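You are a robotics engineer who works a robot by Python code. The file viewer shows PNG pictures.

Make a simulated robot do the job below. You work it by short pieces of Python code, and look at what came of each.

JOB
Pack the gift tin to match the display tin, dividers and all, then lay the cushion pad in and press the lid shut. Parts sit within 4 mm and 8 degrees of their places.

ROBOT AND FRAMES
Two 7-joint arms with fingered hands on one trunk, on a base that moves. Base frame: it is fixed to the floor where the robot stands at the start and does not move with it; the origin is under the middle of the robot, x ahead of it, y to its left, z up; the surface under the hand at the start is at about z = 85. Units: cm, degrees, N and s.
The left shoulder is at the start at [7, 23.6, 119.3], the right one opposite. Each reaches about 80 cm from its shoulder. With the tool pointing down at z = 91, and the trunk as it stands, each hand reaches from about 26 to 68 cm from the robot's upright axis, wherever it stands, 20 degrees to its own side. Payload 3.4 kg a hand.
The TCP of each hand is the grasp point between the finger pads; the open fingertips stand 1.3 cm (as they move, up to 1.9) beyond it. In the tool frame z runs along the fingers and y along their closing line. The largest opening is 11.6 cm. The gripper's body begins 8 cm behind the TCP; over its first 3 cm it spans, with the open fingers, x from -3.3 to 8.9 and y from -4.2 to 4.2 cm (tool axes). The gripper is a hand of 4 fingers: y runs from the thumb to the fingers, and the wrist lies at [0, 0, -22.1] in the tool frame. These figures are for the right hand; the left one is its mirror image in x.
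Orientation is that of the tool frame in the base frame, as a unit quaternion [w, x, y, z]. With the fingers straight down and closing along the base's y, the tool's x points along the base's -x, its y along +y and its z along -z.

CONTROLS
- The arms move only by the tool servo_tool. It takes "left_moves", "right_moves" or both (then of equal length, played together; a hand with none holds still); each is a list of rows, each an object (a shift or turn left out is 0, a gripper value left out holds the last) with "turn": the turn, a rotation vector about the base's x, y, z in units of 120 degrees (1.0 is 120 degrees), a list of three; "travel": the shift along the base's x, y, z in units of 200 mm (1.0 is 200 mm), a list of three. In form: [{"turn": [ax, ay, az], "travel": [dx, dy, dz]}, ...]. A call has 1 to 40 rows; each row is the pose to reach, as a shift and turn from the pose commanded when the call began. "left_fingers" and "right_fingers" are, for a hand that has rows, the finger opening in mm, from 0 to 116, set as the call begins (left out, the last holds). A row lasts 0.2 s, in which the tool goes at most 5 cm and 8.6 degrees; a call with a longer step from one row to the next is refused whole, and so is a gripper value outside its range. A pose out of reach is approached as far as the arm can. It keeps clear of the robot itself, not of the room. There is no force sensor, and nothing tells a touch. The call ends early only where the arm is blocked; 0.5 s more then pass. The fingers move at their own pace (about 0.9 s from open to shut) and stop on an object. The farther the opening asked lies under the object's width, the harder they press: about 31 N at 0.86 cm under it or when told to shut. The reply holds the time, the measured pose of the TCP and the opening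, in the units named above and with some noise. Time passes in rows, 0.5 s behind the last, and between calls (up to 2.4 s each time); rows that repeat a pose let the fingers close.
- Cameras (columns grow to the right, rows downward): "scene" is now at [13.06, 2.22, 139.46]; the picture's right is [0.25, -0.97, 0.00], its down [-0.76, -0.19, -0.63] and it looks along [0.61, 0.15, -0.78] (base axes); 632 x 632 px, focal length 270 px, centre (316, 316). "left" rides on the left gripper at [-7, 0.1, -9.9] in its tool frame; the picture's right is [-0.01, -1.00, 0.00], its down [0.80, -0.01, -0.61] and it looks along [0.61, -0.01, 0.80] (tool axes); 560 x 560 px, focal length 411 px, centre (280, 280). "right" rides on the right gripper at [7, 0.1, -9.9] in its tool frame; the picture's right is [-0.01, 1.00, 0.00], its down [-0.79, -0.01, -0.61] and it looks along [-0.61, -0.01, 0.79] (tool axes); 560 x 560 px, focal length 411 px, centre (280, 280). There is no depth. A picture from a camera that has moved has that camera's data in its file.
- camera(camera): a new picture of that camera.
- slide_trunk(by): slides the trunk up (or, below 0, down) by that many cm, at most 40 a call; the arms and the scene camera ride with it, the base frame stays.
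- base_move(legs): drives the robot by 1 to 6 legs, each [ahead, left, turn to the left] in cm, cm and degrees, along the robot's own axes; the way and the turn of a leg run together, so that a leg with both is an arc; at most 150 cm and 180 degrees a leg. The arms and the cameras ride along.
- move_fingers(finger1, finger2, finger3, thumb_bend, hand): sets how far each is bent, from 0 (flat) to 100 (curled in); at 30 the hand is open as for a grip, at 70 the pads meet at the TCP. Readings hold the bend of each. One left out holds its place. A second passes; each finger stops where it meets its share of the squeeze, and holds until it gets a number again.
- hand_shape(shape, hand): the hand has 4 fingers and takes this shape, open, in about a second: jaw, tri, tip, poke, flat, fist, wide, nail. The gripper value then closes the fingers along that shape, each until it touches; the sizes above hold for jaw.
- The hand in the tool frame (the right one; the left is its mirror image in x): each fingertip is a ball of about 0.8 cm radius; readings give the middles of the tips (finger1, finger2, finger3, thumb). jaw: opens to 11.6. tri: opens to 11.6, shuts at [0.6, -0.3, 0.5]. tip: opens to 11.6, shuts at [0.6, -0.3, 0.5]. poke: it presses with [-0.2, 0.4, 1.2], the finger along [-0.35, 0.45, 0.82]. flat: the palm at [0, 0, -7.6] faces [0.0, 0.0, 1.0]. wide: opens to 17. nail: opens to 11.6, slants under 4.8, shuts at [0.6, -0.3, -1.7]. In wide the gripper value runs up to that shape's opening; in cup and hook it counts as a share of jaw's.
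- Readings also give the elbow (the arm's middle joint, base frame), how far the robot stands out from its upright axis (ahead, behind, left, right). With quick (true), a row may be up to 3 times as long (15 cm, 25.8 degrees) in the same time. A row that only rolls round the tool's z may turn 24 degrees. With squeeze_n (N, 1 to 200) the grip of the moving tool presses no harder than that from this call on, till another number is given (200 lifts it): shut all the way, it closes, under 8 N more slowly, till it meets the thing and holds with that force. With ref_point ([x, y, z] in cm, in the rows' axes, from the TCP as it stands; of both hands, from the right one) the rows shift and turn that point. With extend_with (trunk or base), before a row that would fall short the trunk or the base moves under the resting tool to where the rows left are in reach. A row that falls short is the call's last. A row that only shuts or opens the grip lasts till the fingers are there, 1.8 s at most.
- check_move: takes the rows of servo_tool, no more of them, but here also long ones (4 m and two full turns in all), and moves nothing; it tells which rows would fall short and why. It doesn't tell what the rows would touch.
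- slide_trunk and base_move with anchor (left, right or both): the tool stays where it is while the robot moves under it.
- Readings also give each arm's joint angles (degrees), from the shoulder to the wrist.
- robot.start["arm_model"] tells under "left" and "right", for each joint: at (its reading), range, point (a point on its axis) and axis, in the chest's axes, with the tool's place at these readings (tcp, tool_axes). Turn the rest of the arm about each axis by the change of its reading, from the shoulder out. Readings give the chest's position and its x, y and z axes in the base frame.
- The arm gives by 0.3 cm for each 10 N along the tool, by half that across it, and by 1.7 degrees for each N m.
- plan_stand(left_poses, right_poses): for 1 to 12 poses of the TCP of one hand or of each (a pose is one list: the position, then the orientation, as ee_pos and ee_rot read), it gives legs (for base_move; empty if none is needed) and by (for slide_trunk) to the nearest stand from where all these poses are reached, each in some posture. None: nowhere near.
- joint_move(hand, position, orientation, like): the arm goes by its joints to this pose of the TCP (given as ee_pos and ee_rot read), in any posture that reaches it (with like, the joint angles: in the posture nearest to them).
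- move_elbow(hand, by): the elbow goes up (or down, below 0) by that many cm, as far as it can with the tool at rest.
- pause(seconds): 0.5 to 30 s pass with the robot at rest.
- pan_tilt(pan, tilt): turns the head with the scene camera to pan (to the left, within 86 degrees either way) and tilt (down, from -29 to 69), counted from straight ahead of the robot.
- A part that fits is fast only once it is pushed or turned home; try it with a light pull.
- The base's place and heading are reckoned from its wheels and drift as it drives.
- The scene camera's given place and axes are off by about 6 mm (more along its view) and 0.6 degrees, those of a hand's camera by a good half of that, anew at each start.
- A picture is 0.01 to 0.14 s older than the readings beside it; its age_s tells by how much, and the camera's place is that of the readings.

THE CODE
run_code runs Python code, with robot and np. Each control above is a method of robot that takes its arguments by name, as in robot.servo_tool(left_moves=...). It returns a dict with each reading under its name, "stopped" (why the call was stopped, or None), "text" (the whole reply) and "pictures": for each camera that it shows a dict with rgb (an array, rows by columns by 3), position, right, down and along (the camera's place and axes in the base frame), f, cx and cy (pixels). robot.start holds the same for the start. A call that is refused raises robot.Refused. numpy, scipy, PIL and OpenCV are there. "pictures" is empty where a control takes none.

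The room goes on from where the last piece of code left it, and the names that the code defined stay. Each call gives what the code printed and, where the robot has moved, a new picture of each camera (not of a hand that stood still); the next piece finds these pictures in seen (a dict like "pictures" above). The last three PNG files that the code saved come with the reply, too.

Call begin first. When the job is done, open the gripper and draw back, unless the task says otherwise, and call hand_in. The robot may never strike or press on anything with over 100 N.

Request:
begin()

```text
The code runs in /workdir/runs/start0.
t: 0.0
left_ee_pos: [37.65, 39.75, 118.5]
left_ee_rot: [-0.001, 0.0, 1.0, 0.0]
left_opening: 11.57
left_shape: jaw
left_bend: [30.0, 30.0, 30.0, 30.0]
left_fingertips: [[-1.82, 6.57, 0.46], [1.86, 6.57, 0.49], [1.81, -6.58, 0.52], [-1.86, -6.54, 0.47]]
left_joint angles: [1.9, 115.8, 20.2, 103.1, -59.1, 103.5, -68.9]
left_elbow: [9.23, 47.73, 132.47]
right_ee_pos: [46.73, 8.29, 109.63]
right_ee_rot: [-0.001, -0.001, 1.0, 0.0]
right_opening: 11.59
right_shape: jaw
right_bend: [30.0, 30.0, 30.0, 30.0]
right_fingertips: [[1.87, 6.65, 0.5], [-1.96, 6.53, 0.52], [-1.89, -6.69, 0.5], [1.91, -6.6, 0.46]]
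right_joint angles: [87.5, -9.3, -60.3, 63.4, 73.0, -115.4, -21.8]
right_elbow: [33.44, -16.79, 119.37]
trunk travel left (down, up): [-70.0, 24.0]
robot x, y, heading: [-0.09, 0.03, -0.0]
stands out: [51.4, 26.3, 55.3, 29.4]
chest position: [0.25, 0.25, 119.22]
chest axes: [[1.0, 0.0, -0.0025], [0.0, 1.0, -0.0018], [0.0025, 0.0018, 1.0]]
head pan, tilt: [14.2, 51.1]
at 0 s; pictures: scene, right, left
```

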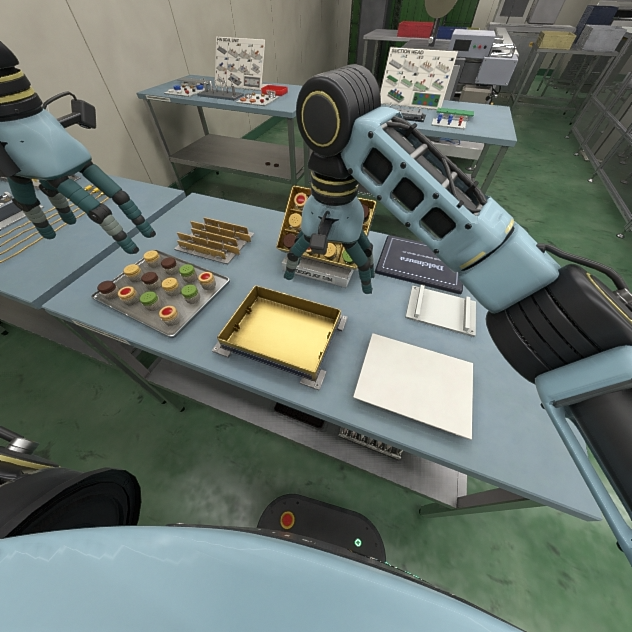

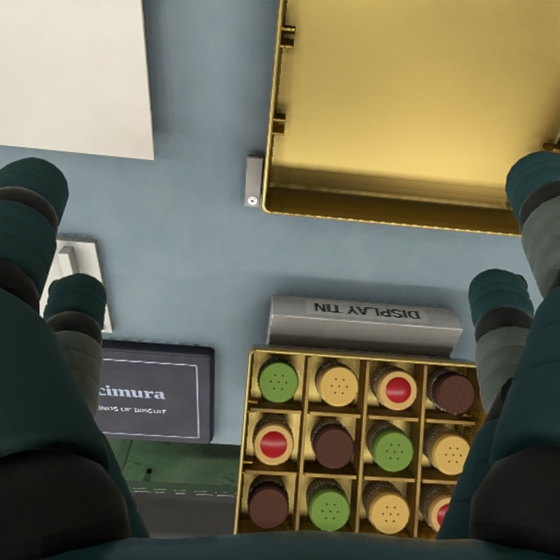

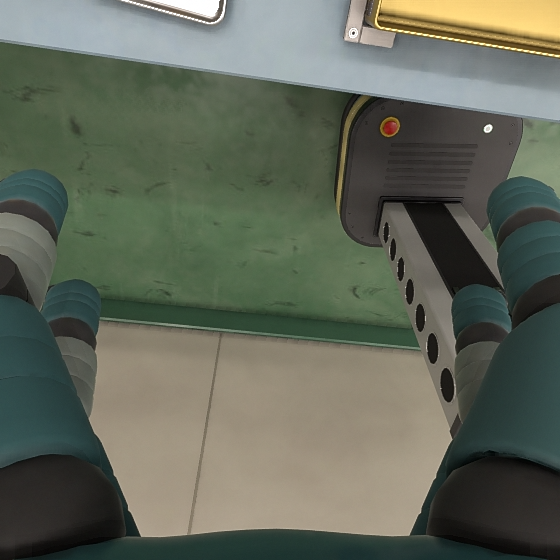

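```python
import numpy as np, cv2, json
from PIL import Image
print(robot.start.keys())
for k,v in robot.start.items():
    if k!='pictures': print(k, v)
for k,p in robot.start['pictures'].items():
    print(k,{a:b for a,b in p.items() if a!='rgb'})
def crop(p,x0,y0,x1,y1,s=4,name='c.png'):
    im=Image.fromarray(p['rgb'][y0:y1,x0:x1]).resize(((x1-x0)*s,(y1-y0)*s),Image.BICUBIC)
    im.save(name)
P=robot.start['pictures']
crop(P['scene'],70,170,300,380,5,'a.png')
crop(P['scene'],260,170,500,450,4,'b.png')
```

```text
dict_keys(['stopped', 'text', 't', 'left_ee_pos', 'left_ee_rot', 'left_opening', 'left_shape', 'left_bend', 'left_fingertips', 'left_joint angles', 'left_elbow', 'right_ee_pos', 'right_ee_rot', 'right_opening', 'right_shape', 'right_bend', 'right_fingertips', 'right_joint angles', 'right_elbow', 'trunk travel left (down, up)', 'robot x, y, heading', 'stands out', 'chest position', 'chest axes', 'head pan, tilt', 'pictures', 'arm_model'])
stopped None
text t: 0.0
left_ee_pos: [37.65, 39.75, 118.5]
left_ee_rot: [-0.001, 0.0, 1.0, 0.0]
left_opening: 11.57
left_shape: jaw
left_bend: [30.0, 30.0, 30.0, 30.0]
left_fingertips: [[-1.82, 6.57, 0.46], [1.86, 6.57, 0.49], [1.81, -6.58, 0.52], [-1.86, -6.54, 0.47]]
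left_joint angles: [1.9, 115.8, 20.2, 103.1, -59.1, 103.5, -68.9]
left_elbow: [9.23, 47.73, 132.47]
right_ee_pos: [46.73, 8.29, 109.63]
right_ee_rot: [-0.001, -0.001, 1.0, 0.0]
right_opening: 11.59
right_shape: jaw
right_bend: [30.0, 30.0, 30.0, 30.0]
right_fingertips: [[1.87, 6.65, 0.5], [-1.96, 6.53, 0.52], [-1.89, -6.69, 0.5], [1.91, -6.6, 0.46]]
right_joint angles: [87.5, -9.3, -60.3, 63.4, 73.0, -115.4, -21.8]
right_elbow: [33.44, -16.79, 119.37]
trunk travel left (down, up): [-70.0, 24.0]
robot x, y, heading: [-0.09, 0.03, -0.0]
stands out: [51.4, 26.3, 55.3, 29.4]
chest position: [0.25, 0.25, 119.22]
chest axes: [[1.0, 0.0, -0.0025], [0.0, 1.0, -0.0018], [0.0025, 0.0018, 1.0]]
head pan, tilt: [14.2, 51.1]
t 0.0
left_ee_pos [37.65, 39.75, 118.5]
left_ee_rot [-0.001, 0.0, 1.0, 0.0]
left_opening 11.57
left_shape jaw
left_bend [30.0, 30.0, 30.0, 30.0]
left_fingertips [[-1.82, 6.57, 0.46], [1.86, 6.57, 0.49], [1.81, -6.58, 0.52], [-1.86, -6.54, 0.47]]
left_joint angles [1.9, 115.8, 20.2, 103.1, -59.1, 103.5, -68.9]
left_elbow [9.23, 47.73, 132.47]
right_ee_pos [46.73, 8.29, 109.63]
right_ee_rot [-0.001, -0.001, 1.0, 0.0]
right_opening 11.59
right_shape jaw
right_bend [30.0, 30.0, 30.0, 30.0]
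right_fingertips [[1.87, 6.65, 0.5], [-1.96, 6.53, 0.52], [-1.89, -6.69, 0.5], [1.91, -6.6, 0.46]]
right_joint angles [87.5, -9.3, -60.3, 63.4, 73.0, -115.4, -21.8]
right_elbow [33.44, -16.79, 119.37]
trunk travel left (down, up) [-70.0, 24.0]
robot x, y, heading [-0.09, 0.03, -0.0]
stands out [51.4, 26.3, 55.3, 29.4]
chest position [0.25, 0.25, 119.22]
chest axes [[1.0, 0.0, -0.0025], [0.0, 1.0, -0.0018], [0.0025, 0.0018, 1.0]]
head pan, tilt [14.2, 51.1]
arm_model {'left': {'at': [1.92, 115.8, 20.19, 103.1, -59.06, 103.51, -68.88], 'range': [[-66.0, 170.0], [-23.0, 147.0], [-147.0, 147.0], [2.0, 144.0], [-164.0, 164.0], [-115.0, 115.0], [-172.0, 172.0]], 'point': [[6.71, 16.7, 0.06], [6.71, 23.39, 0.07], [6.58, 30.77, 3.65], [8.94, 47.56, 13.0], [18.3, 46.57, 16.73], [37.0, 39.33, 21.6], [37.02, 39.35, 16.1]], 'axis': [[0.0, -1.0, -0.0018], [0.9994, -0.0001, 0.036], [0.0157, -0.8995, -0.4366], [0.3752, 0.4101, -0.8313], [-0.9062, 0.3507, -0.2361], [0.36, 0.933, 0.0042], [-0.0039, -0.003, 1.0]], 'slides': [False, False, False, False, False, False, False], 'tcp': [37.08, 39.4, -0.54], 'tool_axes': [[-1.0, -0.0003, -0.0039], [-0.0003, 1.0, 0.003], [0.0039, 0.003, -1.0]]}, 'right': {'at': [87.52, -9.32, -60.3, 63.44, 73.05, -115.35, -21.76], 'range': [[-66.0, 170.0], [-23.0, 147.0], [-147.0, 147.0], [2.0, 144.0], [-164.0, 164.0], [-115.0, 115.0], [-172.0, 172.0]], 'point': [[6.71, -17.14, -0.01], [6.71, -23.83, -0.02], [14.8, -22.5, -0.35], [33.33, -16.94, 0.33], [39.25, -9.48, 3.77], [46.13, 7.82, 12.67], [46.15, 7.83, 7.17]], 'axis': [[0.0, -1.0, -0.0018], [-0.0409, 0.0018, -0.9992], [0.986, 0.1619, -0.0401], [0.1156, -0.4905, 0.8637], [0.3333, 0.8383, 0.4314], [0.9288, -0.3706, 0.0027], [0.0039, 0.0024, -1.0]], 'slides': [False, False, False, False, False, False, False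], 'tcp': [46.21, 7.87, -9.47], 'tool_axes': [[-1.0, -0.0001, -0.0039], [-0.0001, 1.0, 0.0024], [0.0039, 0.0024, -1.0]]}}
scene {'position': array([ 13.06,   2.22, 139.46]), 'right': array([ 0.246 , -0.9693,  0.0012]), 'down': array([-0.7563, -0.1927, -0.6252]), 'along': array([ 0.6062,  0.1529, -0.7805]), 'f': 269.7, 'cx': 316.0, 'cy': 316.0, 'age_s': 0.026}
right {'position': array([ 39.76,   8.45, 119.46]), 'right': array([ 0.0081,  1.    , -0.0029]), 'down': array([ 0.7954, -0.0047,  0.6062]), 'along': array([ 0.6061, -0.0072, -0.7953]), 'f': 410.9, 'cx': 280.0, 'cy': 280.0, 'age_s': 0.021}
left {'position': array([ 44.76,  39.85, 128.1 ]), 'right': array([ 9.2e-03, -1.0e+00, -3.0e-04]), 'down': array([-0.7944, -0.0074,  0.6073]), 'along': array([-0.6073, -0.0054, -0.7944]), 'f': 410.9, 'cx': 280.0, 'cy': 280.0, 'age_s': 0.048}
at 0 s; pictures: a.png, b.png
```

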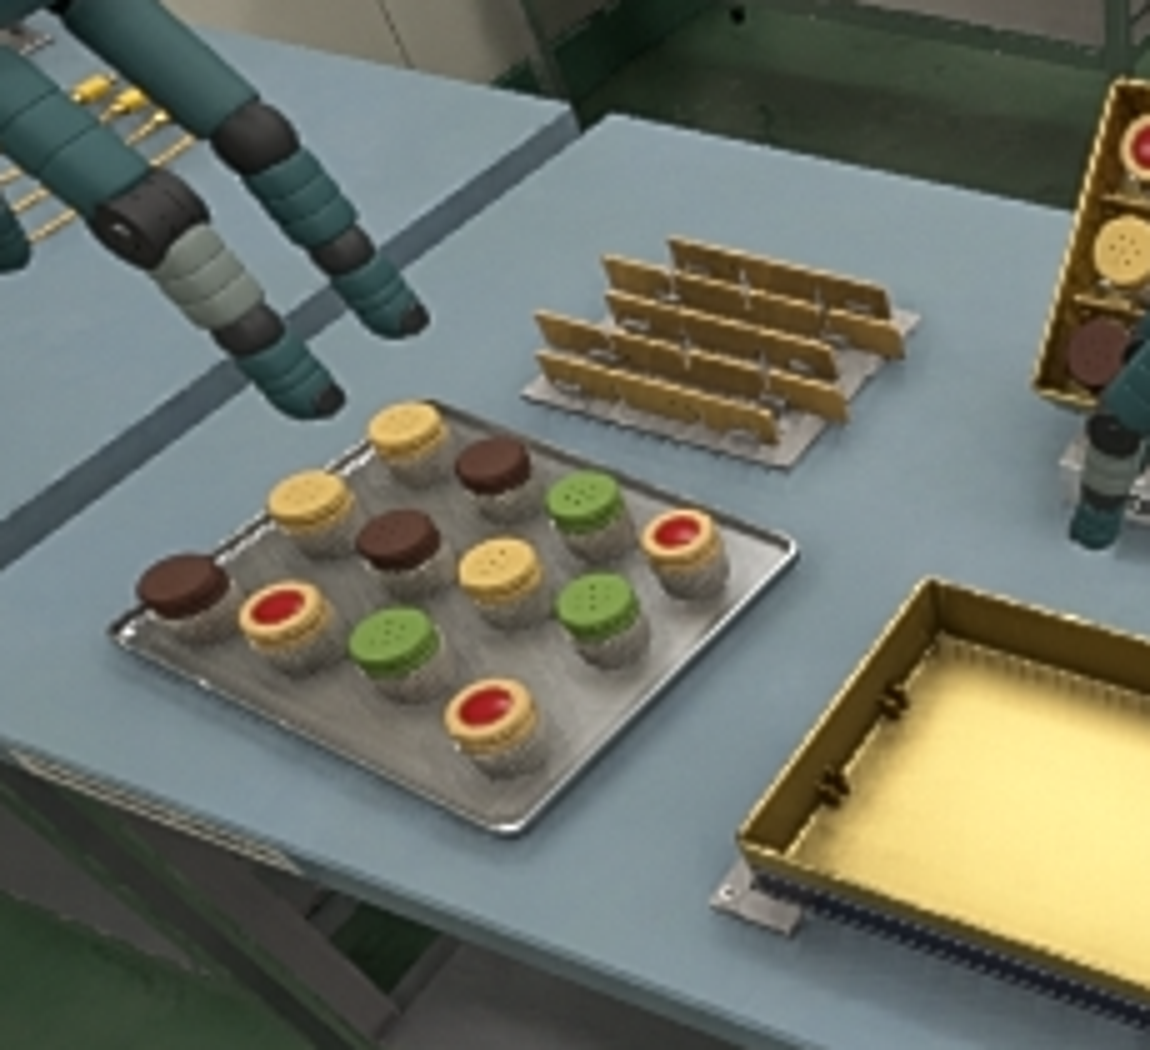

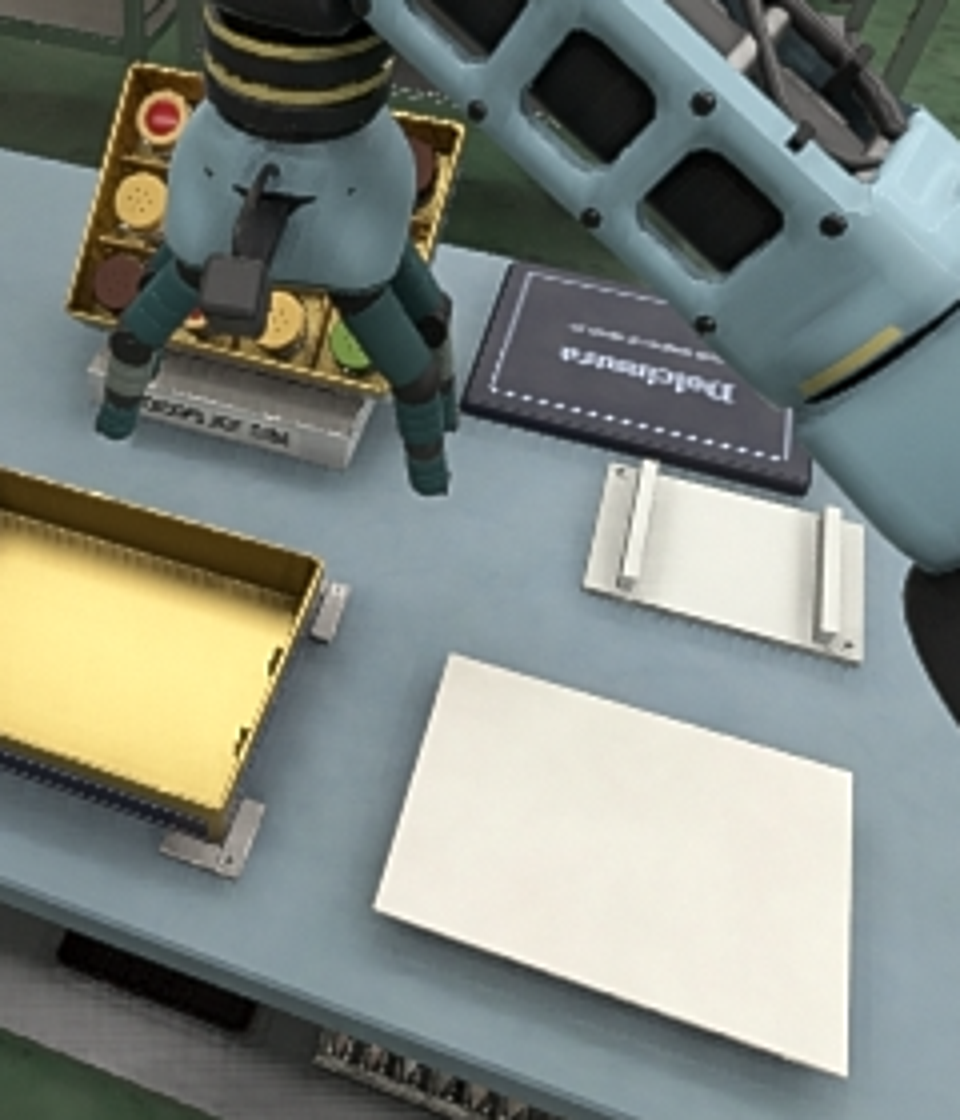

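```python
from scipy.spatial.transform import Rotation as Rot
def ray(p,u,v):
    d=np.array(p['along'])+np.array(p['right'])*(u-p['cx'])/p['f']+np.array(p['down'])*(v-p['cy'])/p['f']
    return d
def bp(p,u,v,z):
    d=ray(p,u,v); o=np.array(p['position']); t=(z-o[2])/d[2]; return o+t*d
def proj(p,X):
    X=np.asarray(X,float); d=X-np.array(p['position'])
    zc=d@np.array(p['along'])
    return np.stack([p['cx']+p['f']*(d@np.array(p['right']))/zc, p['cy']+p['f']*(d@np.array(p['down']))/zc],-1)
def tri(obs):
    A=np.zeros((3,3));b=np.zeros(3)
    for p,u,v in obs:
        d=ray(p,u,v);d/=np.linalg.norm(d);M=np.eye(3)-np.outer(d,d);A+=M;b+=M@np.array(p['position'])
    X=np.linalg.solve(A,b)
    return X,[np.round(proj(p,X)-[u,v],1) for p,u,v in obs]
np.set_printoptions(precision=2,suppress=True,linewidth=160)
S=P['scene']
for n,(u,v,z) in dict(tinFL=(256,286,89),tinFR=(340,309,89),tinNR=(315,372,89),tinNL=(218,337,89),
  trayN=(172,336,86),trayR=(229,279,86),trayF=(156,250,86),trayL=(92,296,86),
  rackNL=(175,248,85.3),rackNR=(227,263,85.3),rackFR=(254,233,85.3),
  padFL=(372,334,88),padFR=(473,363,88),padNR=(472,438,88),padNL=(353,396,88),
  lidNL=(376,272,86),lidNR=(461,292,86),lidFL=(388,236,86),
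  restNL=(406,316,85.3),restNR=(475,335,85.3),restFR=(476,300,85.3),restFL=(412,286,85.3)).items():
    print(n,bp(S,u,v,z))
R0=P['right']
print(tri([(S,340,309),(R0,264,209)]))
print(tri([(S,372,334),(R0,154,159)]))
print(tri([(S,376,272),(R0,214,346)]))
```

```text
tinFL [58.15 29.89 89.  ]
tinFR [55.83  6.95 89.  ]
tinNR [37.91  8.68 89.  ]
tinNL [40.91 32.03 89.  ]
trayN [40.11 44.61 86.  ]
trayR [61.56 40.06 86.  ]
trayF [67.98 68.18 86.  ]
trayL [46.36 72.92 86.  ]
rackNL [71.11 63.74 85.3 ]
rackNR [68.5  44.25 85.3 ]
rackFR [85.08 42.26 85.3 ]
padFL [51.05 -1.61 88.  ]
padFR [ 48.82 -23.54  88.  ]
padNR [ 32.74 -21.75  88.  ]
padNL [35.2   0.24 88.  ]
lidNL [74.88 -0.25 86.  ]
lidNR [ 72.54 -23.7   86.  ]
lidFL [93.62 -2.16 86.  ]
restNL [60.85 -9.62 85.3 ]
restNR [ 58.94 -26.19  85.3 ]
restFR [ 71.18 -27.73  85.3 ]
restFL [ 72.35 -10.79  85.3 ]
(array([55.33,  6.92, 89.58]), [array([-0.1,  0. ]), array([-0.3,  0.1])])
(array([51.98, -1.83, 86.94]), [array([ 0.7, -0.4]), array([ 1.7, -1.5])])
(array([77.87, -0.34, 83.3 ]), [array([-0.2,  0.3]), array([-0.3,  0.7])])
at 0 s; pictures: none, as the robot has not moved
```

```python
import pickle, os
def q2R(q): return Rot.from_quat([q[1],q[2],q[3],q[0]])
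def R2q(R):
    x,y,z,w=R.as_quat(); return [float(w),float(x),float(y),float(z)]
DOWN=q2R([0,0,1,0])
def Rz(a): return Rot.from_euler('z',a,degrees=True)
def Ry(a): return Rot.from_euler('y',a,degrees=True)
def Rx(a): return Rot.from_euler('x',a,degrees=True)
last=dict(robot.start)
cmd={h:[np.array(last[h+'_ee_pos'],float),q2R(last[h+'_ee_rot'])] for h in('left','right')}
PIC={}
def upd(r):
    global last
    last.update({k:v for k,v in r.items() if k!='pictures'})
    if r.get('stopped'): print('STOPPED:',r['stopped'])
    return r
def sync(h=None):
    for k in ([h] if h else ['left','right']):
        cmd[k]=[np.array(last[k+'_ee_pos'],float),q2R(last[k+'_ee_rot'])]
def meas(h): return np.array(last[h+'_ee_pos'],float),q2R(last[h+'_ee_rot'])
def mkrows(h,wps,step=4.0,astep=7.5,n=None):
    p0,R0=cmd[h]; rows=[]; pp,Rp=p0,R0
    for (p,R) in wps:
        p=np.array(p,float); R=Rp if R is None else R
        rv=(R*Rp.inv()).as_rotvec()
        k=n or max(1,int(np.ceil(max(np.linalg.norm(p-pp)/step,np.degrees(np.linalg.norm(rv))/astep)-1e-9)))
        for i in range(1,k+1):
            pi=pp+(p-pp)*i/k; Ri=Rot.from_rotvec(rv*i/k)*Rp
            rows.append((pi,Ri))
        pp,Rp=p,R
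    return rows
def torows(h,poses):
    p0,R0=cmd[h]
    return [dict(turn=[float(a) for a in np.degrees((R*R0.inv()).as_rotvec())/120],travel=[float(a) for a in (p-p0)/20]) for p,R in poses]
def play(L=None,Rr=None,lf=None,rf=None,**kw):
    n=len(L or Rr); i=0; r=None
    while i<n:
        a=dict(kw); j=min(n,i+40)
        # keep the turn from the call's start under 170 deg
        for h,ps in(('left',L),('right',Rr)):
            if ps:
                for m in range(i,j):
                    if np.degrees((ps[m][1]*cmd[h][1].inv()).magnitude())>170: j=m;break
        if L: a['left_moves']=torows('left',L[i:j])
        if Rr: a['right_moves']=torows('right',Rr[i:j])
        if lf is not None and i==0: a['left_fingers']=lf
        if rf is not None and i==0: a['right_fingers']=rf
        r=upd(robot.servo_tool(**a))
        if L: cmd['left']=[L[j-1][0].copy(),L[j-1][1]]
        if Rr: cmd['right']=[Rr[j-1][0].copy(),Rr[j-1][1]]
        if r.get('stopped'):
            if L: sync('left')
            if Rr: sync('right')
            break
        i=j
    return r
def err(h):
    p,R=meas(h); return p-cmd[h][0], np.degrees((R*cmd[h][1].inv()).as_rotvec())
def show(h):
    p,R=meas(h);e=err(h)
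    print(h,'t',last['t'],'pos',p,'err',e[0],e[1],'open',last[h+'_opening'],'J',last[h+'_joint angles'])
def go(h,p=None,R=None,f=None,step=4.0,astep=7.5,hold=0,wps=None,quiet=False,**kw):
    if wps is None: wps=[(cmd[h][0] if p is None else p,R)]
    rows=mkrows(h,wps,step,astep); rows+= [rows[-1]]*hold
    r=play(L=rows,lf=f,**kw) if h=='left' else play(Rr=rows,rf=f,**kw)
    if not quiet: show(h)
    return r
def chk(h,wps):
    rows=mkrows(h,wps,8,15)
    r=robot.check_move(**{h+'_moves':torows(h,rows)})
    print(r['text'])
    return r
def cam(c,name=None):
    r=robot.camera(camera=c); upd(r); p=r['pictures'][c]
    if name: PIC[name]=p
    return p
def save(p,name,s=2,box=None,pts=None,lines=None,grid=0):
    im=p['rgb']; x0,y0=0,0
    if box is not None:
        x0,y0,x1,y1=box; im=im[y0:y1,x0:x1]
    im=cv2.resize(np.ascontiguousarray(im),None,fx=s,fy=s,interpolation=cv2.INTER_CUBIC)
    T=lambda u:(int(round((u[0]-x0)*s)),int(round((u[1]-y0)*s)))
    if grid:
        for x in range((x0//grid+1)*grid,x0+im.shape[1]//s,grid):
            cv2.line(im,(int((x-x0)*s),0),(int((x-x0)*s),8),(255,0,0),1);cv2.putText(im,str(x),(int((x-x0)*s)-12,20),0,0.4,(255,0,0),1)
        for y in range((y0//grid+1)*grid,y0+im.shape[0]//s,grid):
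            cv2.line(im,(0,int((y-y0)*s)),(8,int((y-y0)*s)),(255,0,0),1);cv2.putText(im,str(y),(10,int((y-y0)*s)+4),0,0.4,(255,0,0),1)
    if pts is not None:
        for X in pts: cv2.circle(im,T(proj(p,X)),3,(255,0,255),1,cv2.LINE_AA)
    if lines is not None:
        for A,B in lines: cv2.line(im,T(proj(p,A)),T(proj(p,B)),(0,255,255),1,cv2.LINE_AA)
    Image.fromarray(im).save(name)
PIC['s0']=P['scene'];PIC['r0']=P['right'];PIC['l0']=P['left']
go('right',[42,-15,115],DOWN)
p=cam('right','r1'); s=cam('scene','s1')
save(s,'a.png',4,(260,170,500,350),grid=20)
save(p,'b.png',2,grid=50)
```

```text
right t 2.6 pos [ 41.65 -15.23 115.16] err [-0.35 -0.23  0.16] [0.   0.11 0.11] open 11.59 J [109.3, 43.1, -80.0, 104.6, 110.4, -108.3, -23.9]
at 3 s; pictures: scene, right, a.png, b.png
```

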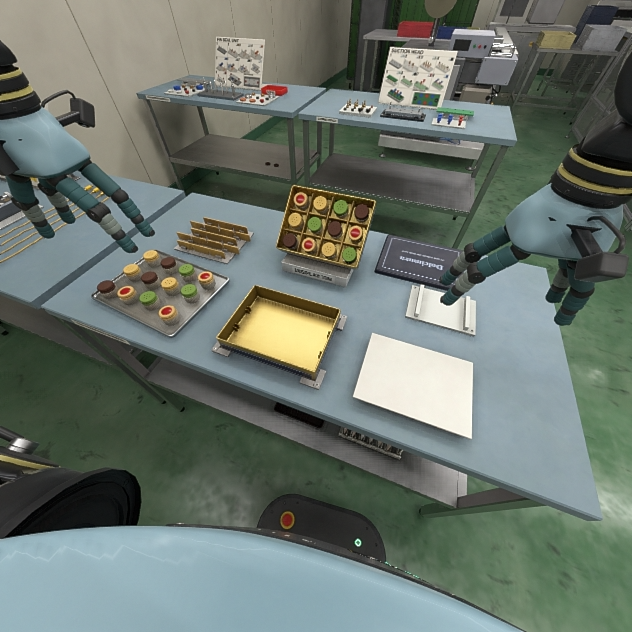

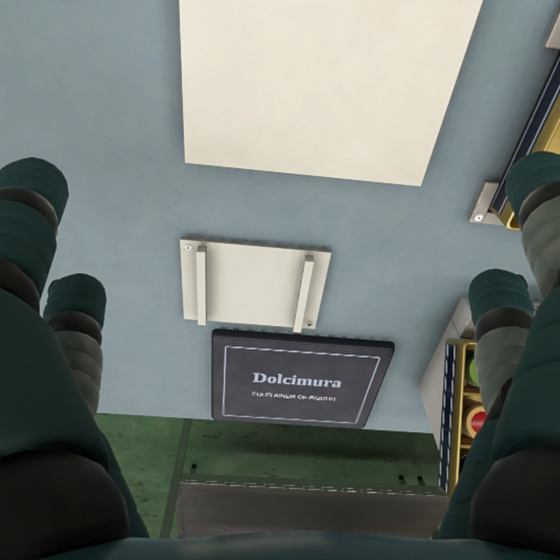

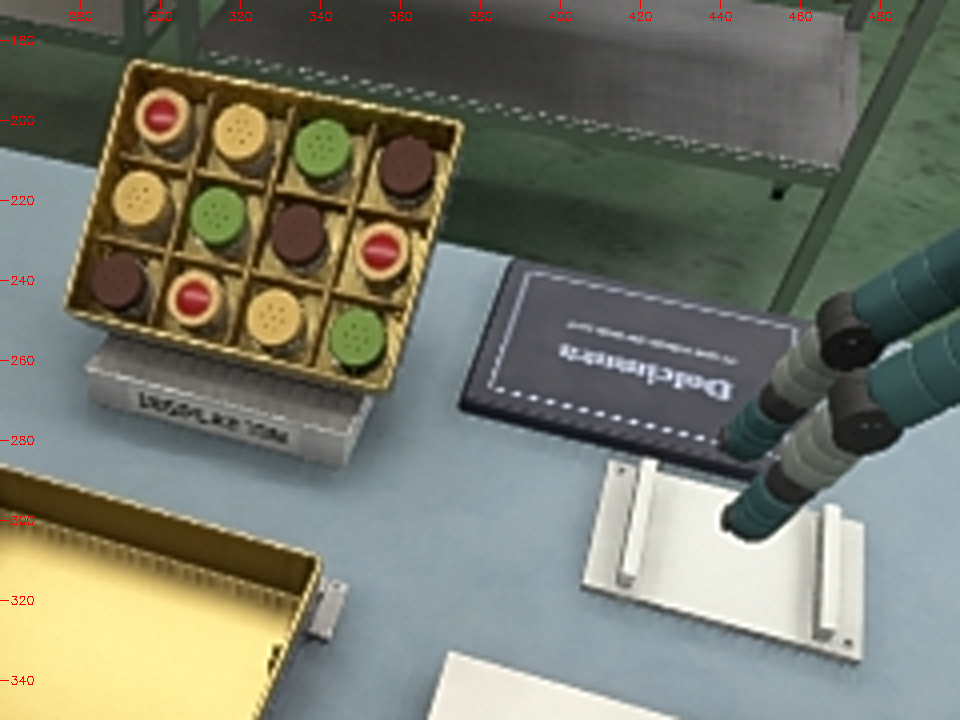

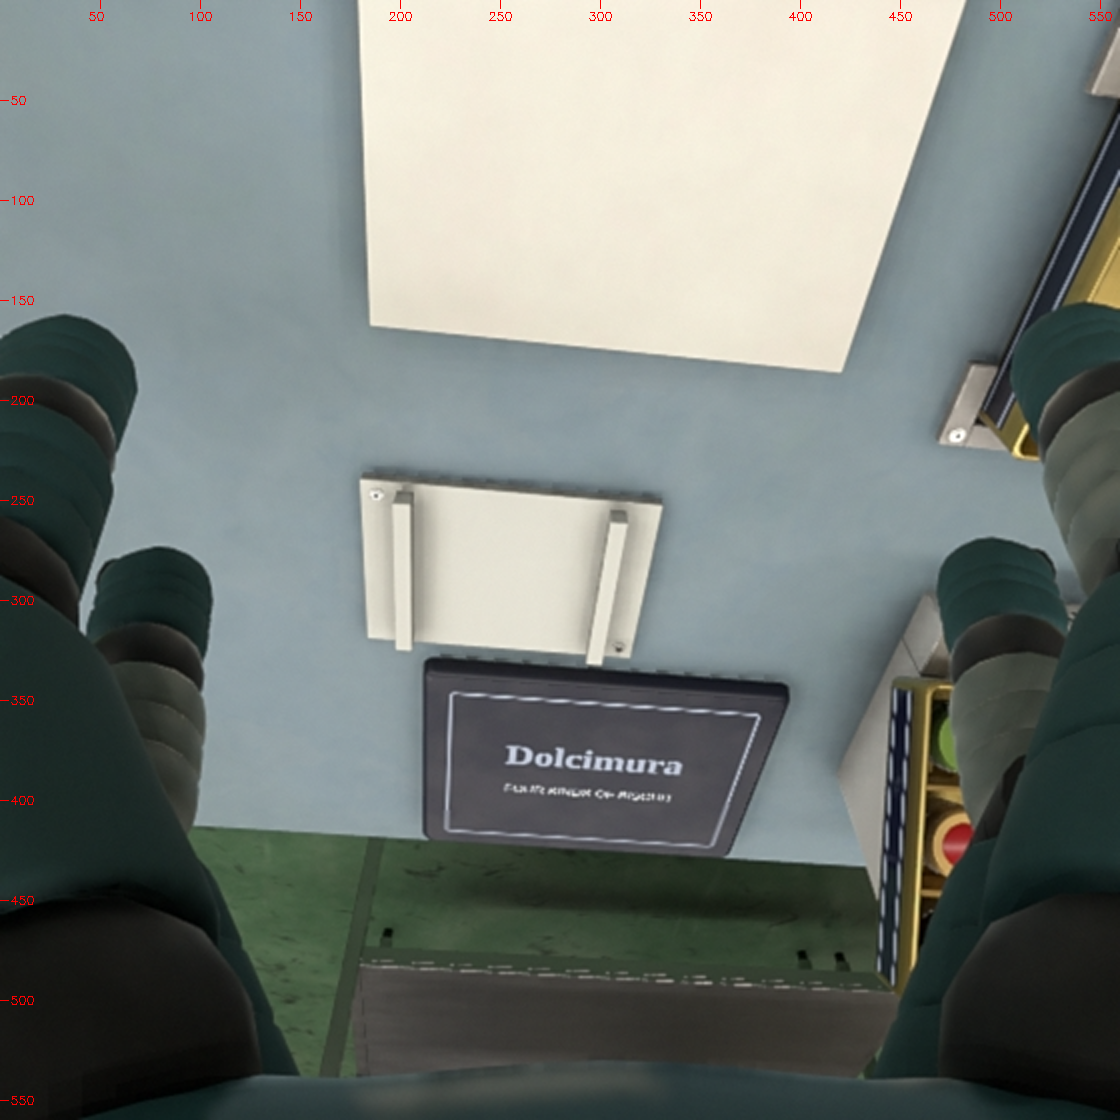

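```python
r=upd(robot.pause(seconds=0.5)); show('right')
chk('left',[([40,50,112],Rz(90)*DOWN),([40,50,112],Rz(174)*DOWN)])
go('left',wps=[([40,50,112],Rz(90)*DOWN),([40,52,112],Rz(174)*DOWN)],hold=2)
p=cam('left','l1')
save(p,'a.png',2,grid=50)
print(last['text'])
```

```text
right t 3.2 pos [ 41.64 -15.24 115.17] err [-0.36 -0.24  0.17] [0.   0.11 0.11] open 11.59 J [109.3, 43.1, -80.0, 104.6, 110.4, -108.3, -23.9]
every row is in reach
left fingertips at the last pose, as now bent (base frame): [[37.3, 43.6, 111.5], [41.1, 43.2, 111.5], [42.5, 56.3, 111.5], [38.7, 56.7, 111.5]]
left t 9.7 pos [ 39.79  51.93 112.05] err [-0.21 -0.07  0.05] [-0.22  0.13 -0.07] open 11.57 J [-0.3, 128.0, -9.3, 87.1, -51.2, 84.3, 75.9]
taken
at 10 s; pictures: scene, left, a.png
```

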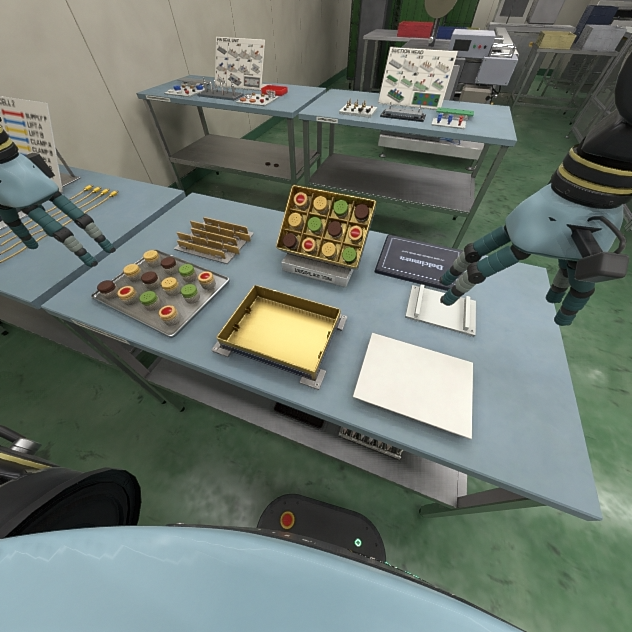

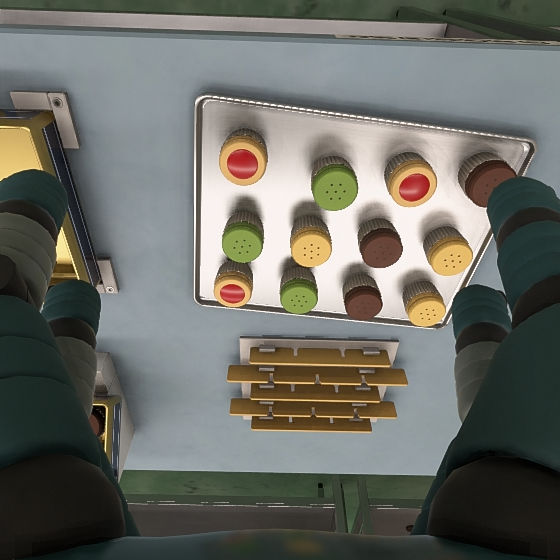

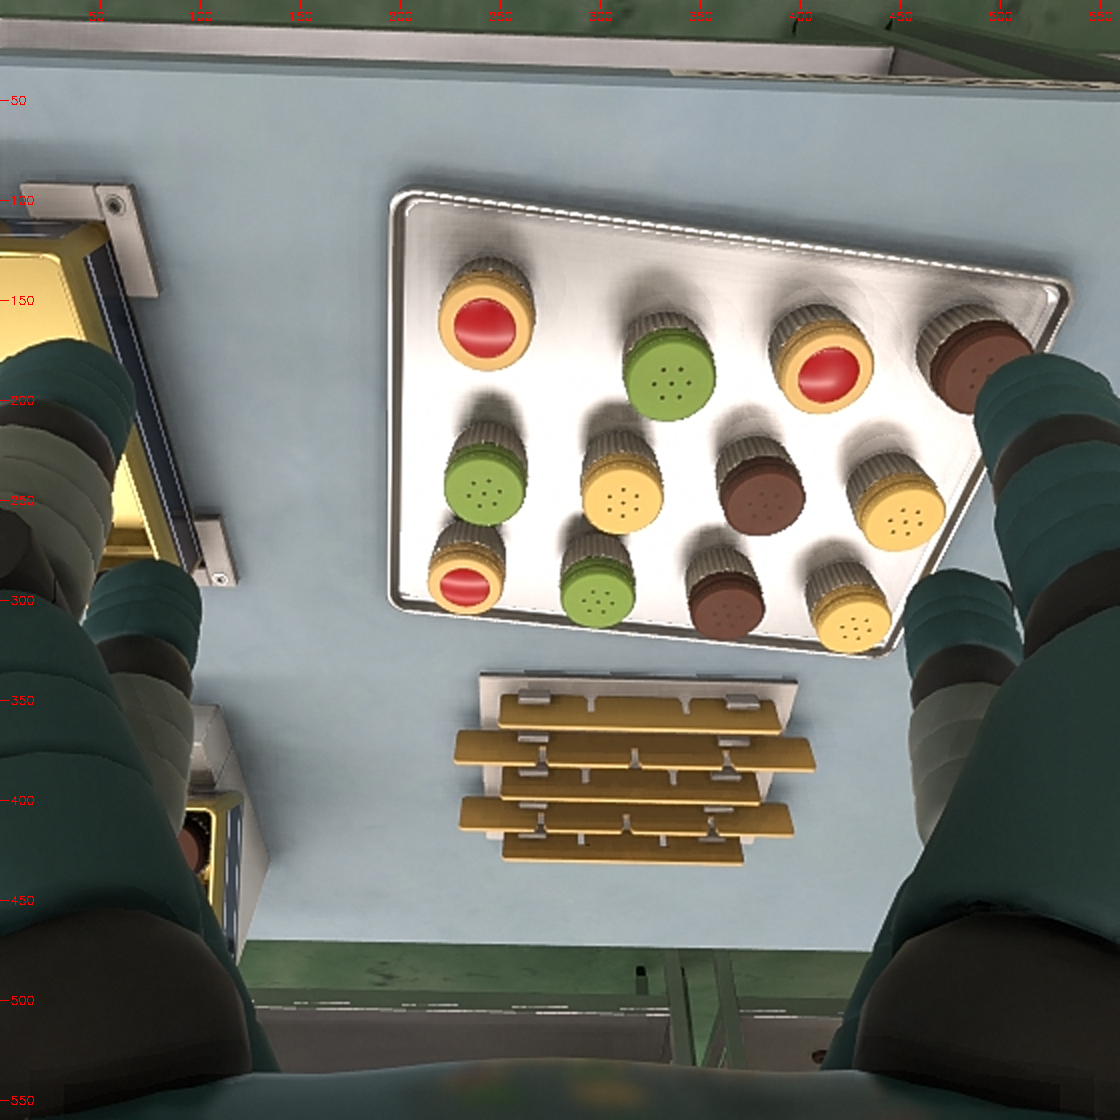

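```python
L1=PIC['l1']
print(tri([(S,175,248),(L1,398,341)]),tri([(S,227,263),(L1,240,337)]))
print('rack',[bp(L1,u,v,88.5) for u,v in[(250,364),(390,367),(227,382),(408,385),(251,430),(372,432)]])
qL=R2q(Rz(83.5)*DOWN)
r=robot.plan_stand(left_poses=[[83,53,88]+qL,[70,54,88]+qL,[47.5,19.5,88]+qL,[83,53,98]+qL]); print({k:v for k,v in r.items() if k in('text','legs','by')})
upd(robot.pan_tilt(pan=0,tilt=69))
s=cam('scene','s2')
save(s,'a.png',2,grid=50)
print(s['position'])
```

```text
(array([70.84, 63.33, 85.78]), [array([ 0. , -0.5]), array([-0.1, -1.4])]) (array([68.29, 43.96, 85.82]), [array([ 0.1, -0.7]), array([-0.1, -1.8])])
rack [array([70.6 , 45.05, 88.5 ]), array([72.66, 61.93, 88.5 ]), array([73.68, 41.69, 88.5 ]), array([76.3 , 64.41, 88.5 ]), array([84.38, 43.24, 88.5 ]), array([86.36, 60.28, 88.5 ])]
{'text': 'legs: [[30.0, 22.5, 0.0]]\nby: 0.0', 'legs': [[30.0, 22.5, 0.0]], 'by': 0.0}
[ 11.11   0.14 137.18]
at 11 s; pictures: scene, a.png
```

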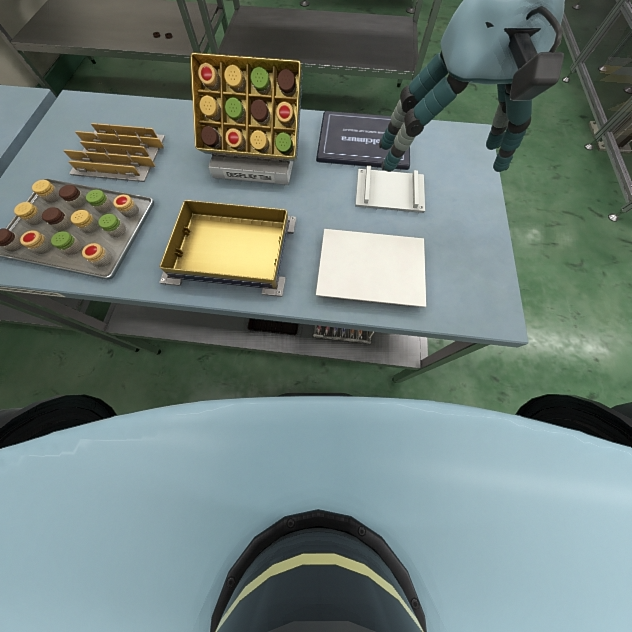

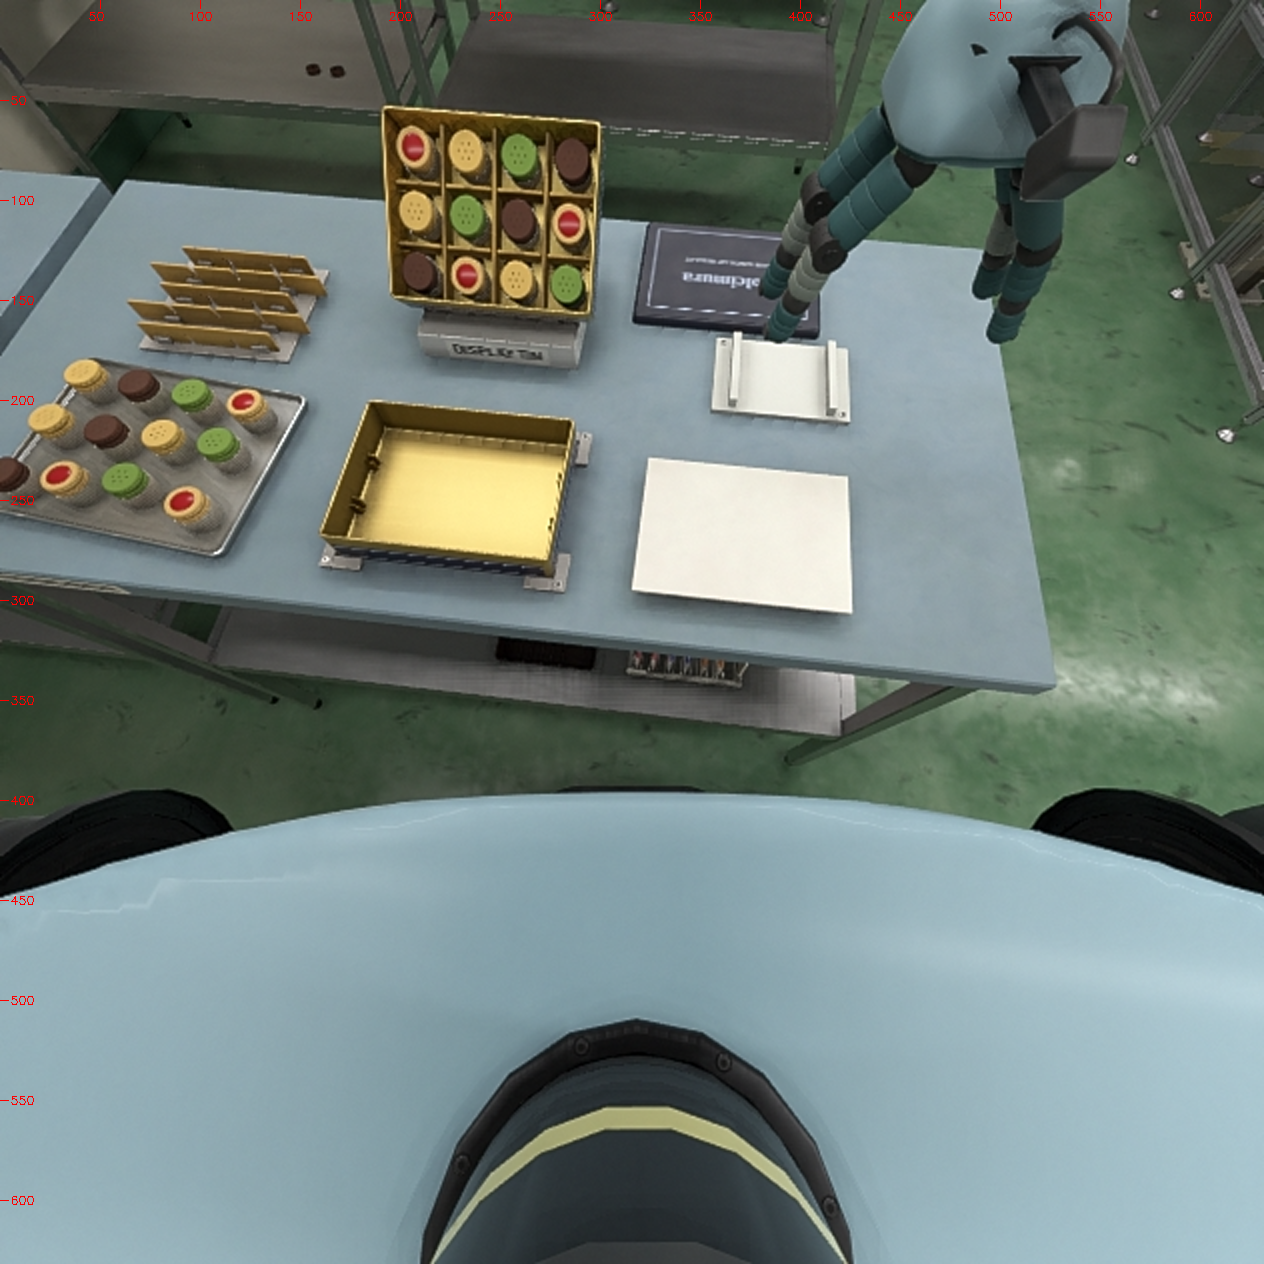

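```python
L0=PIC['l0'];S2=PIC['s2']
print('red btn',tri([(S,287,520),(L0,390,127)]),'green',tri([(S,358,543),(L0,488,129)]))
for z in(20,25):
    print(z,'base outline',[bp(S,u,v,z)[:2] for u,v in[(258,525),(268,500),(285,493),(330,500),(365,512),(380,535),(386,560)]])
    print(z,'base outline L',[bp(L0,u,v,z)[:2] for u,v in[(355,97),(340,150),(337,200),(345,235),(375,246),(520,125),(518,160),(495,215)]])
print('table edge',[bp(S2,u,v,85.3)[:2] for u,v in[(0,285),(260,312),(527,342),(493,125),(62,90)]])
print('foot',bp(S2,394,382,0),bp(S2,159,353,0),bp(S2,137,350,0))
for z in (15,20,25,30): print('shelf',z,bp(S2,420,367,z),bp(S2,105,335,z),bp(L1,200,34,z),bp(L1,200,18,z))
print(last['stands out'])
```

```text
red btn (array([13.66, 12.47, 25.06]), [array([-0.3,  0.3]), array([ 0.5, -0.4])]) green (array([ 13.59, -11.62,  25.46]), [array([-0.5,  0.5]), array([ 0.9, -0.7])])
20 base outline [array([ 9.96, 22.24]), array([17.66, 21.41]), array([21.24, 16.05]), array([23.25, -0.64]), array([ 22.86, -13.58]), array([ 17.74, -19.45]), array([ 11.8 , -22.01])]
20 base outline L [array([19.2 , 21.11]), array([ 5.9 , 23.52]), array([-8.7 , 22.95]), array([-20.39,  19.41]), array([-24.27,   9.65]), array([ 12.84, -22.11]), array([  3.61, -24.93]), array([-13.11, -24.17])]
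25 base outline [array([10.09, 21.4 ]), array([17.46, 20.61]), array([20.9 , 15.47]), array([22.83, -0.52]), array([ 22.45, -12.91]), array([ 17.54, -18.54]), array([ 11.85, -21.  ])]
25 base outline L [array([20.38, 21.98]), array([ 7.7 , 24.27]), array([-6.23, 23.73]), array([-17.37,  20.36]), array([-21.08,  11.05]), array([ 14.32, -19.24]), array([  5.51, -21.94]), array([-10.44, -21.21])]
table edge [array([38.22, 68.25]), array([32.04, 11.73]), array([ 25.7 , -41.87]), array([ 89.48, -50.12]), array([104.87,  77.61])]
foot [ 28.97 -38.84   0.  ] [43.49 81.32  0.  ] [45.05 93.08  0.  ]
shelf 15 [ 33.68 -47.03  15.  ] [48.56 99.77 15.  ] [42.94 32.84 15.  ] [39.94 33.49 15.  ]
shelf 20 [ 32.76 -45.1   20.  ] [47.03 95.69 20.  ] [42.47 33.76 20.  ] [39.62 34.38 20.  ]
shelf 25 [ 31.84 -43.17  25.  ] [45.5  91.61 25.  ] [42.   34.69 25.  ] [39.29 35.28 25.  ]
shelf 30 [ 30.91 -41.24  30.  ] [43.96 87.54 30.  ] [41.54 35.61 30.  ] [38.96 36.17 30.  ]
[46.5, 26.3, 59.8, 46.8]
at 11 s; pictures: none, as the robot has not moved
```

```python
go('left',[36,36,118],Rz(160)*DOWN)
go('right',[38,-20,115],DOWN)
h=np.radians(-76.5); w=np.array([8.1,49.3])
legs=[[0,0,-76.5],[float(w@[np.cos(h),np.sin(h)]),float(w@[-np.sin(h),np.cos(h)]),0]]
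print(legs)
r=upd(robot.base_move(legs=legs)); print(r['text']); sync()
upd(robot.pan_tilt(pan=65,tilt=55))
```

```text
left t 12.6 pos [ 35.81  36.   117.96] err [-0.19  0.   -0.04] [0.06 0.34 0.08] open 11.57 J [11.1, 132.7, 4.7, 111.1, -44.6, 90.0, 88.6]
right t 13.6 pos [ 37.7  -20.08 114.99] err [-0.3  -0.08 -0.01] [0.   0.11 0.11] open 11.59 J [113.1, 56.2, -81.7, 116.0, 114.6, -108.3, -25.3]
[[0, 0, -76.5], [-46.04692962837262, 19.385052793317318, 0]]
t: 20.1
left_ee_pos: [51.74, 23.06, 117.99]
left_ee_rot: [0.001, -0.664, 0.748, 0.002]
left_opening: 11.57
left_shape: jaw
left_bend: [30.0, 30.0, 30.0, 30.0]
left_fingertips: [[-1.82, 6.57, 0.46], [1.86, 6.57, 0.49], [1.81, -6.58, 0.52], [-1.86, -6.54, 0.47]]
left_joint angles: [11.1, 132.7, 4.8, 111.1, -44.6, 89.8, 88.6]
left_elbow: [52.52, 53.69, 138.48]
right_ee_pos: [-2.34, 8.58, 115.01]
right_ee_rot: [-0.003, 0.622, 0.783, 0.0]
right_opening: 11.59
right_shape: jaw
right_bend: [30.0, 30.0, 30.0, 30.0]
right_fingertips: [[1.87, 6.65, 0.5], [-1.96, 6.53, 0.52], [-1.89, -6.69, 0.5], [1.91, -6.6, 0.46]]
right_joint angles: [113.0, 56.1, -81.8, 115.8, 114.5, -108.3, -25.3]
right_elbow: [-29.65, 17.54, 126.83]
trunk travel left (down, up): [-70.0, 24.0]
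robot x, y, heading: [8.7, 50.14, -77.0]
stands out: [42.8, 26.3, 50.9, 51.3]
chest position: [8.83, 49.61, 119.33]
chest axes: [[0.2243, -0.9745, -0.0035], [0.9745, 0.2243, 0.0001], [0.0007, -0.0034, 1.0]]
head pan, tilt: [0.1, 68.7]
at 22 s; pictures: scene, right, left
```

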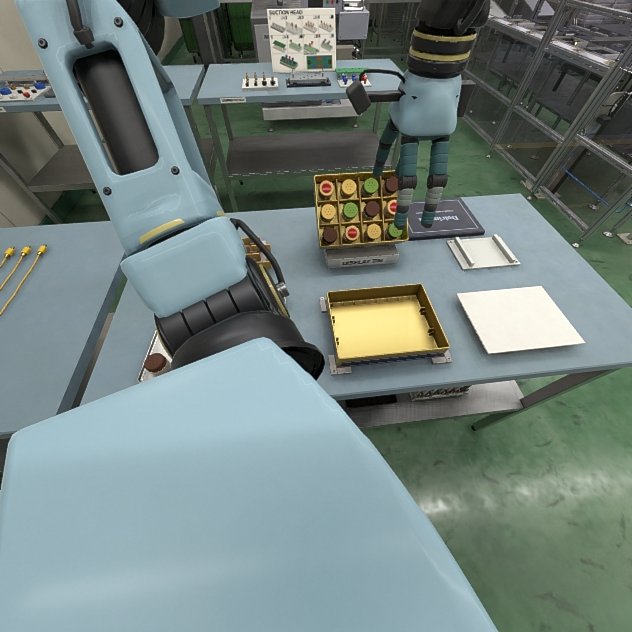

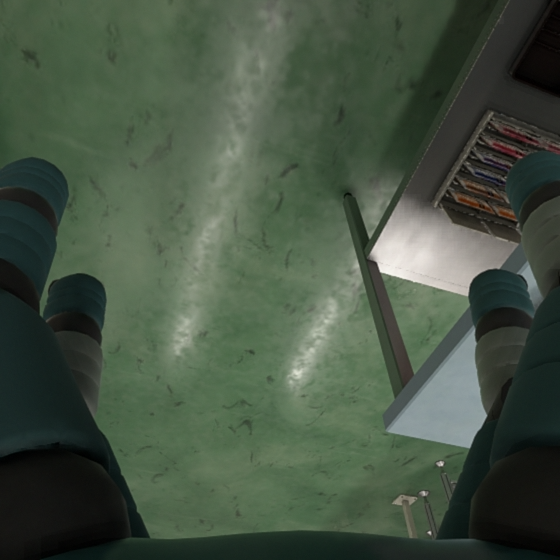

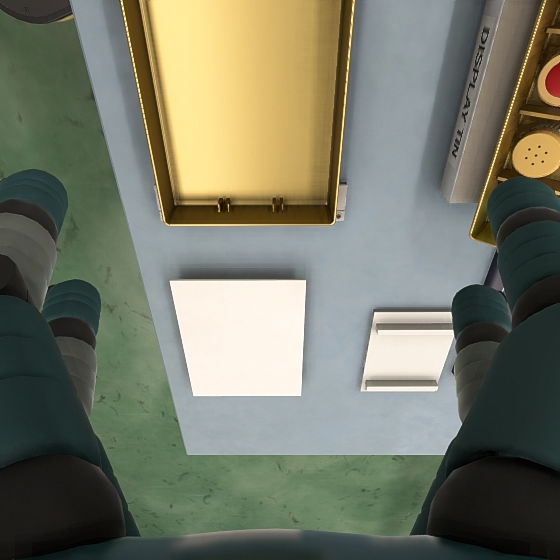

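```python
go('right',[-2,8.6,117],None)
chk('right',[([15,12,112],Rz(35)*DOWN)])
go('right',[15,12,112],Rz(35)*DOWN,hold=2)
p=cam('right','r2'); save(p,'a.png',2,grid=50)
```

```text
right t 23.1 pos [ -1.89   8.75 117.04] err [0.11 0.15 0.04] [-0.14 -0.18 -0.16] open 11.59 J [116.8, 54.0, -82.7, 112.8, 117.0, -109.7, -25.4]
every row is in reach
right fingertips at the last pose, as now bent (base frame): [[9.8, 16.5, 111.5], [12.9, 18.7, 111.6], [20.4, 7.9, 111.5], [17.3, 5.7, 111.5]]
right t 26.8 pos [ 15.02  12.24 111.96] err [ 0.02  0.24 -0.04] [ 0.36 -0.01 -0.09] open 11.59 J [105.6, 22.6, -79.8, 103.2, 108.3, -101.8, -118.1]
at 27 s; pictures: scene, right, a.png
```

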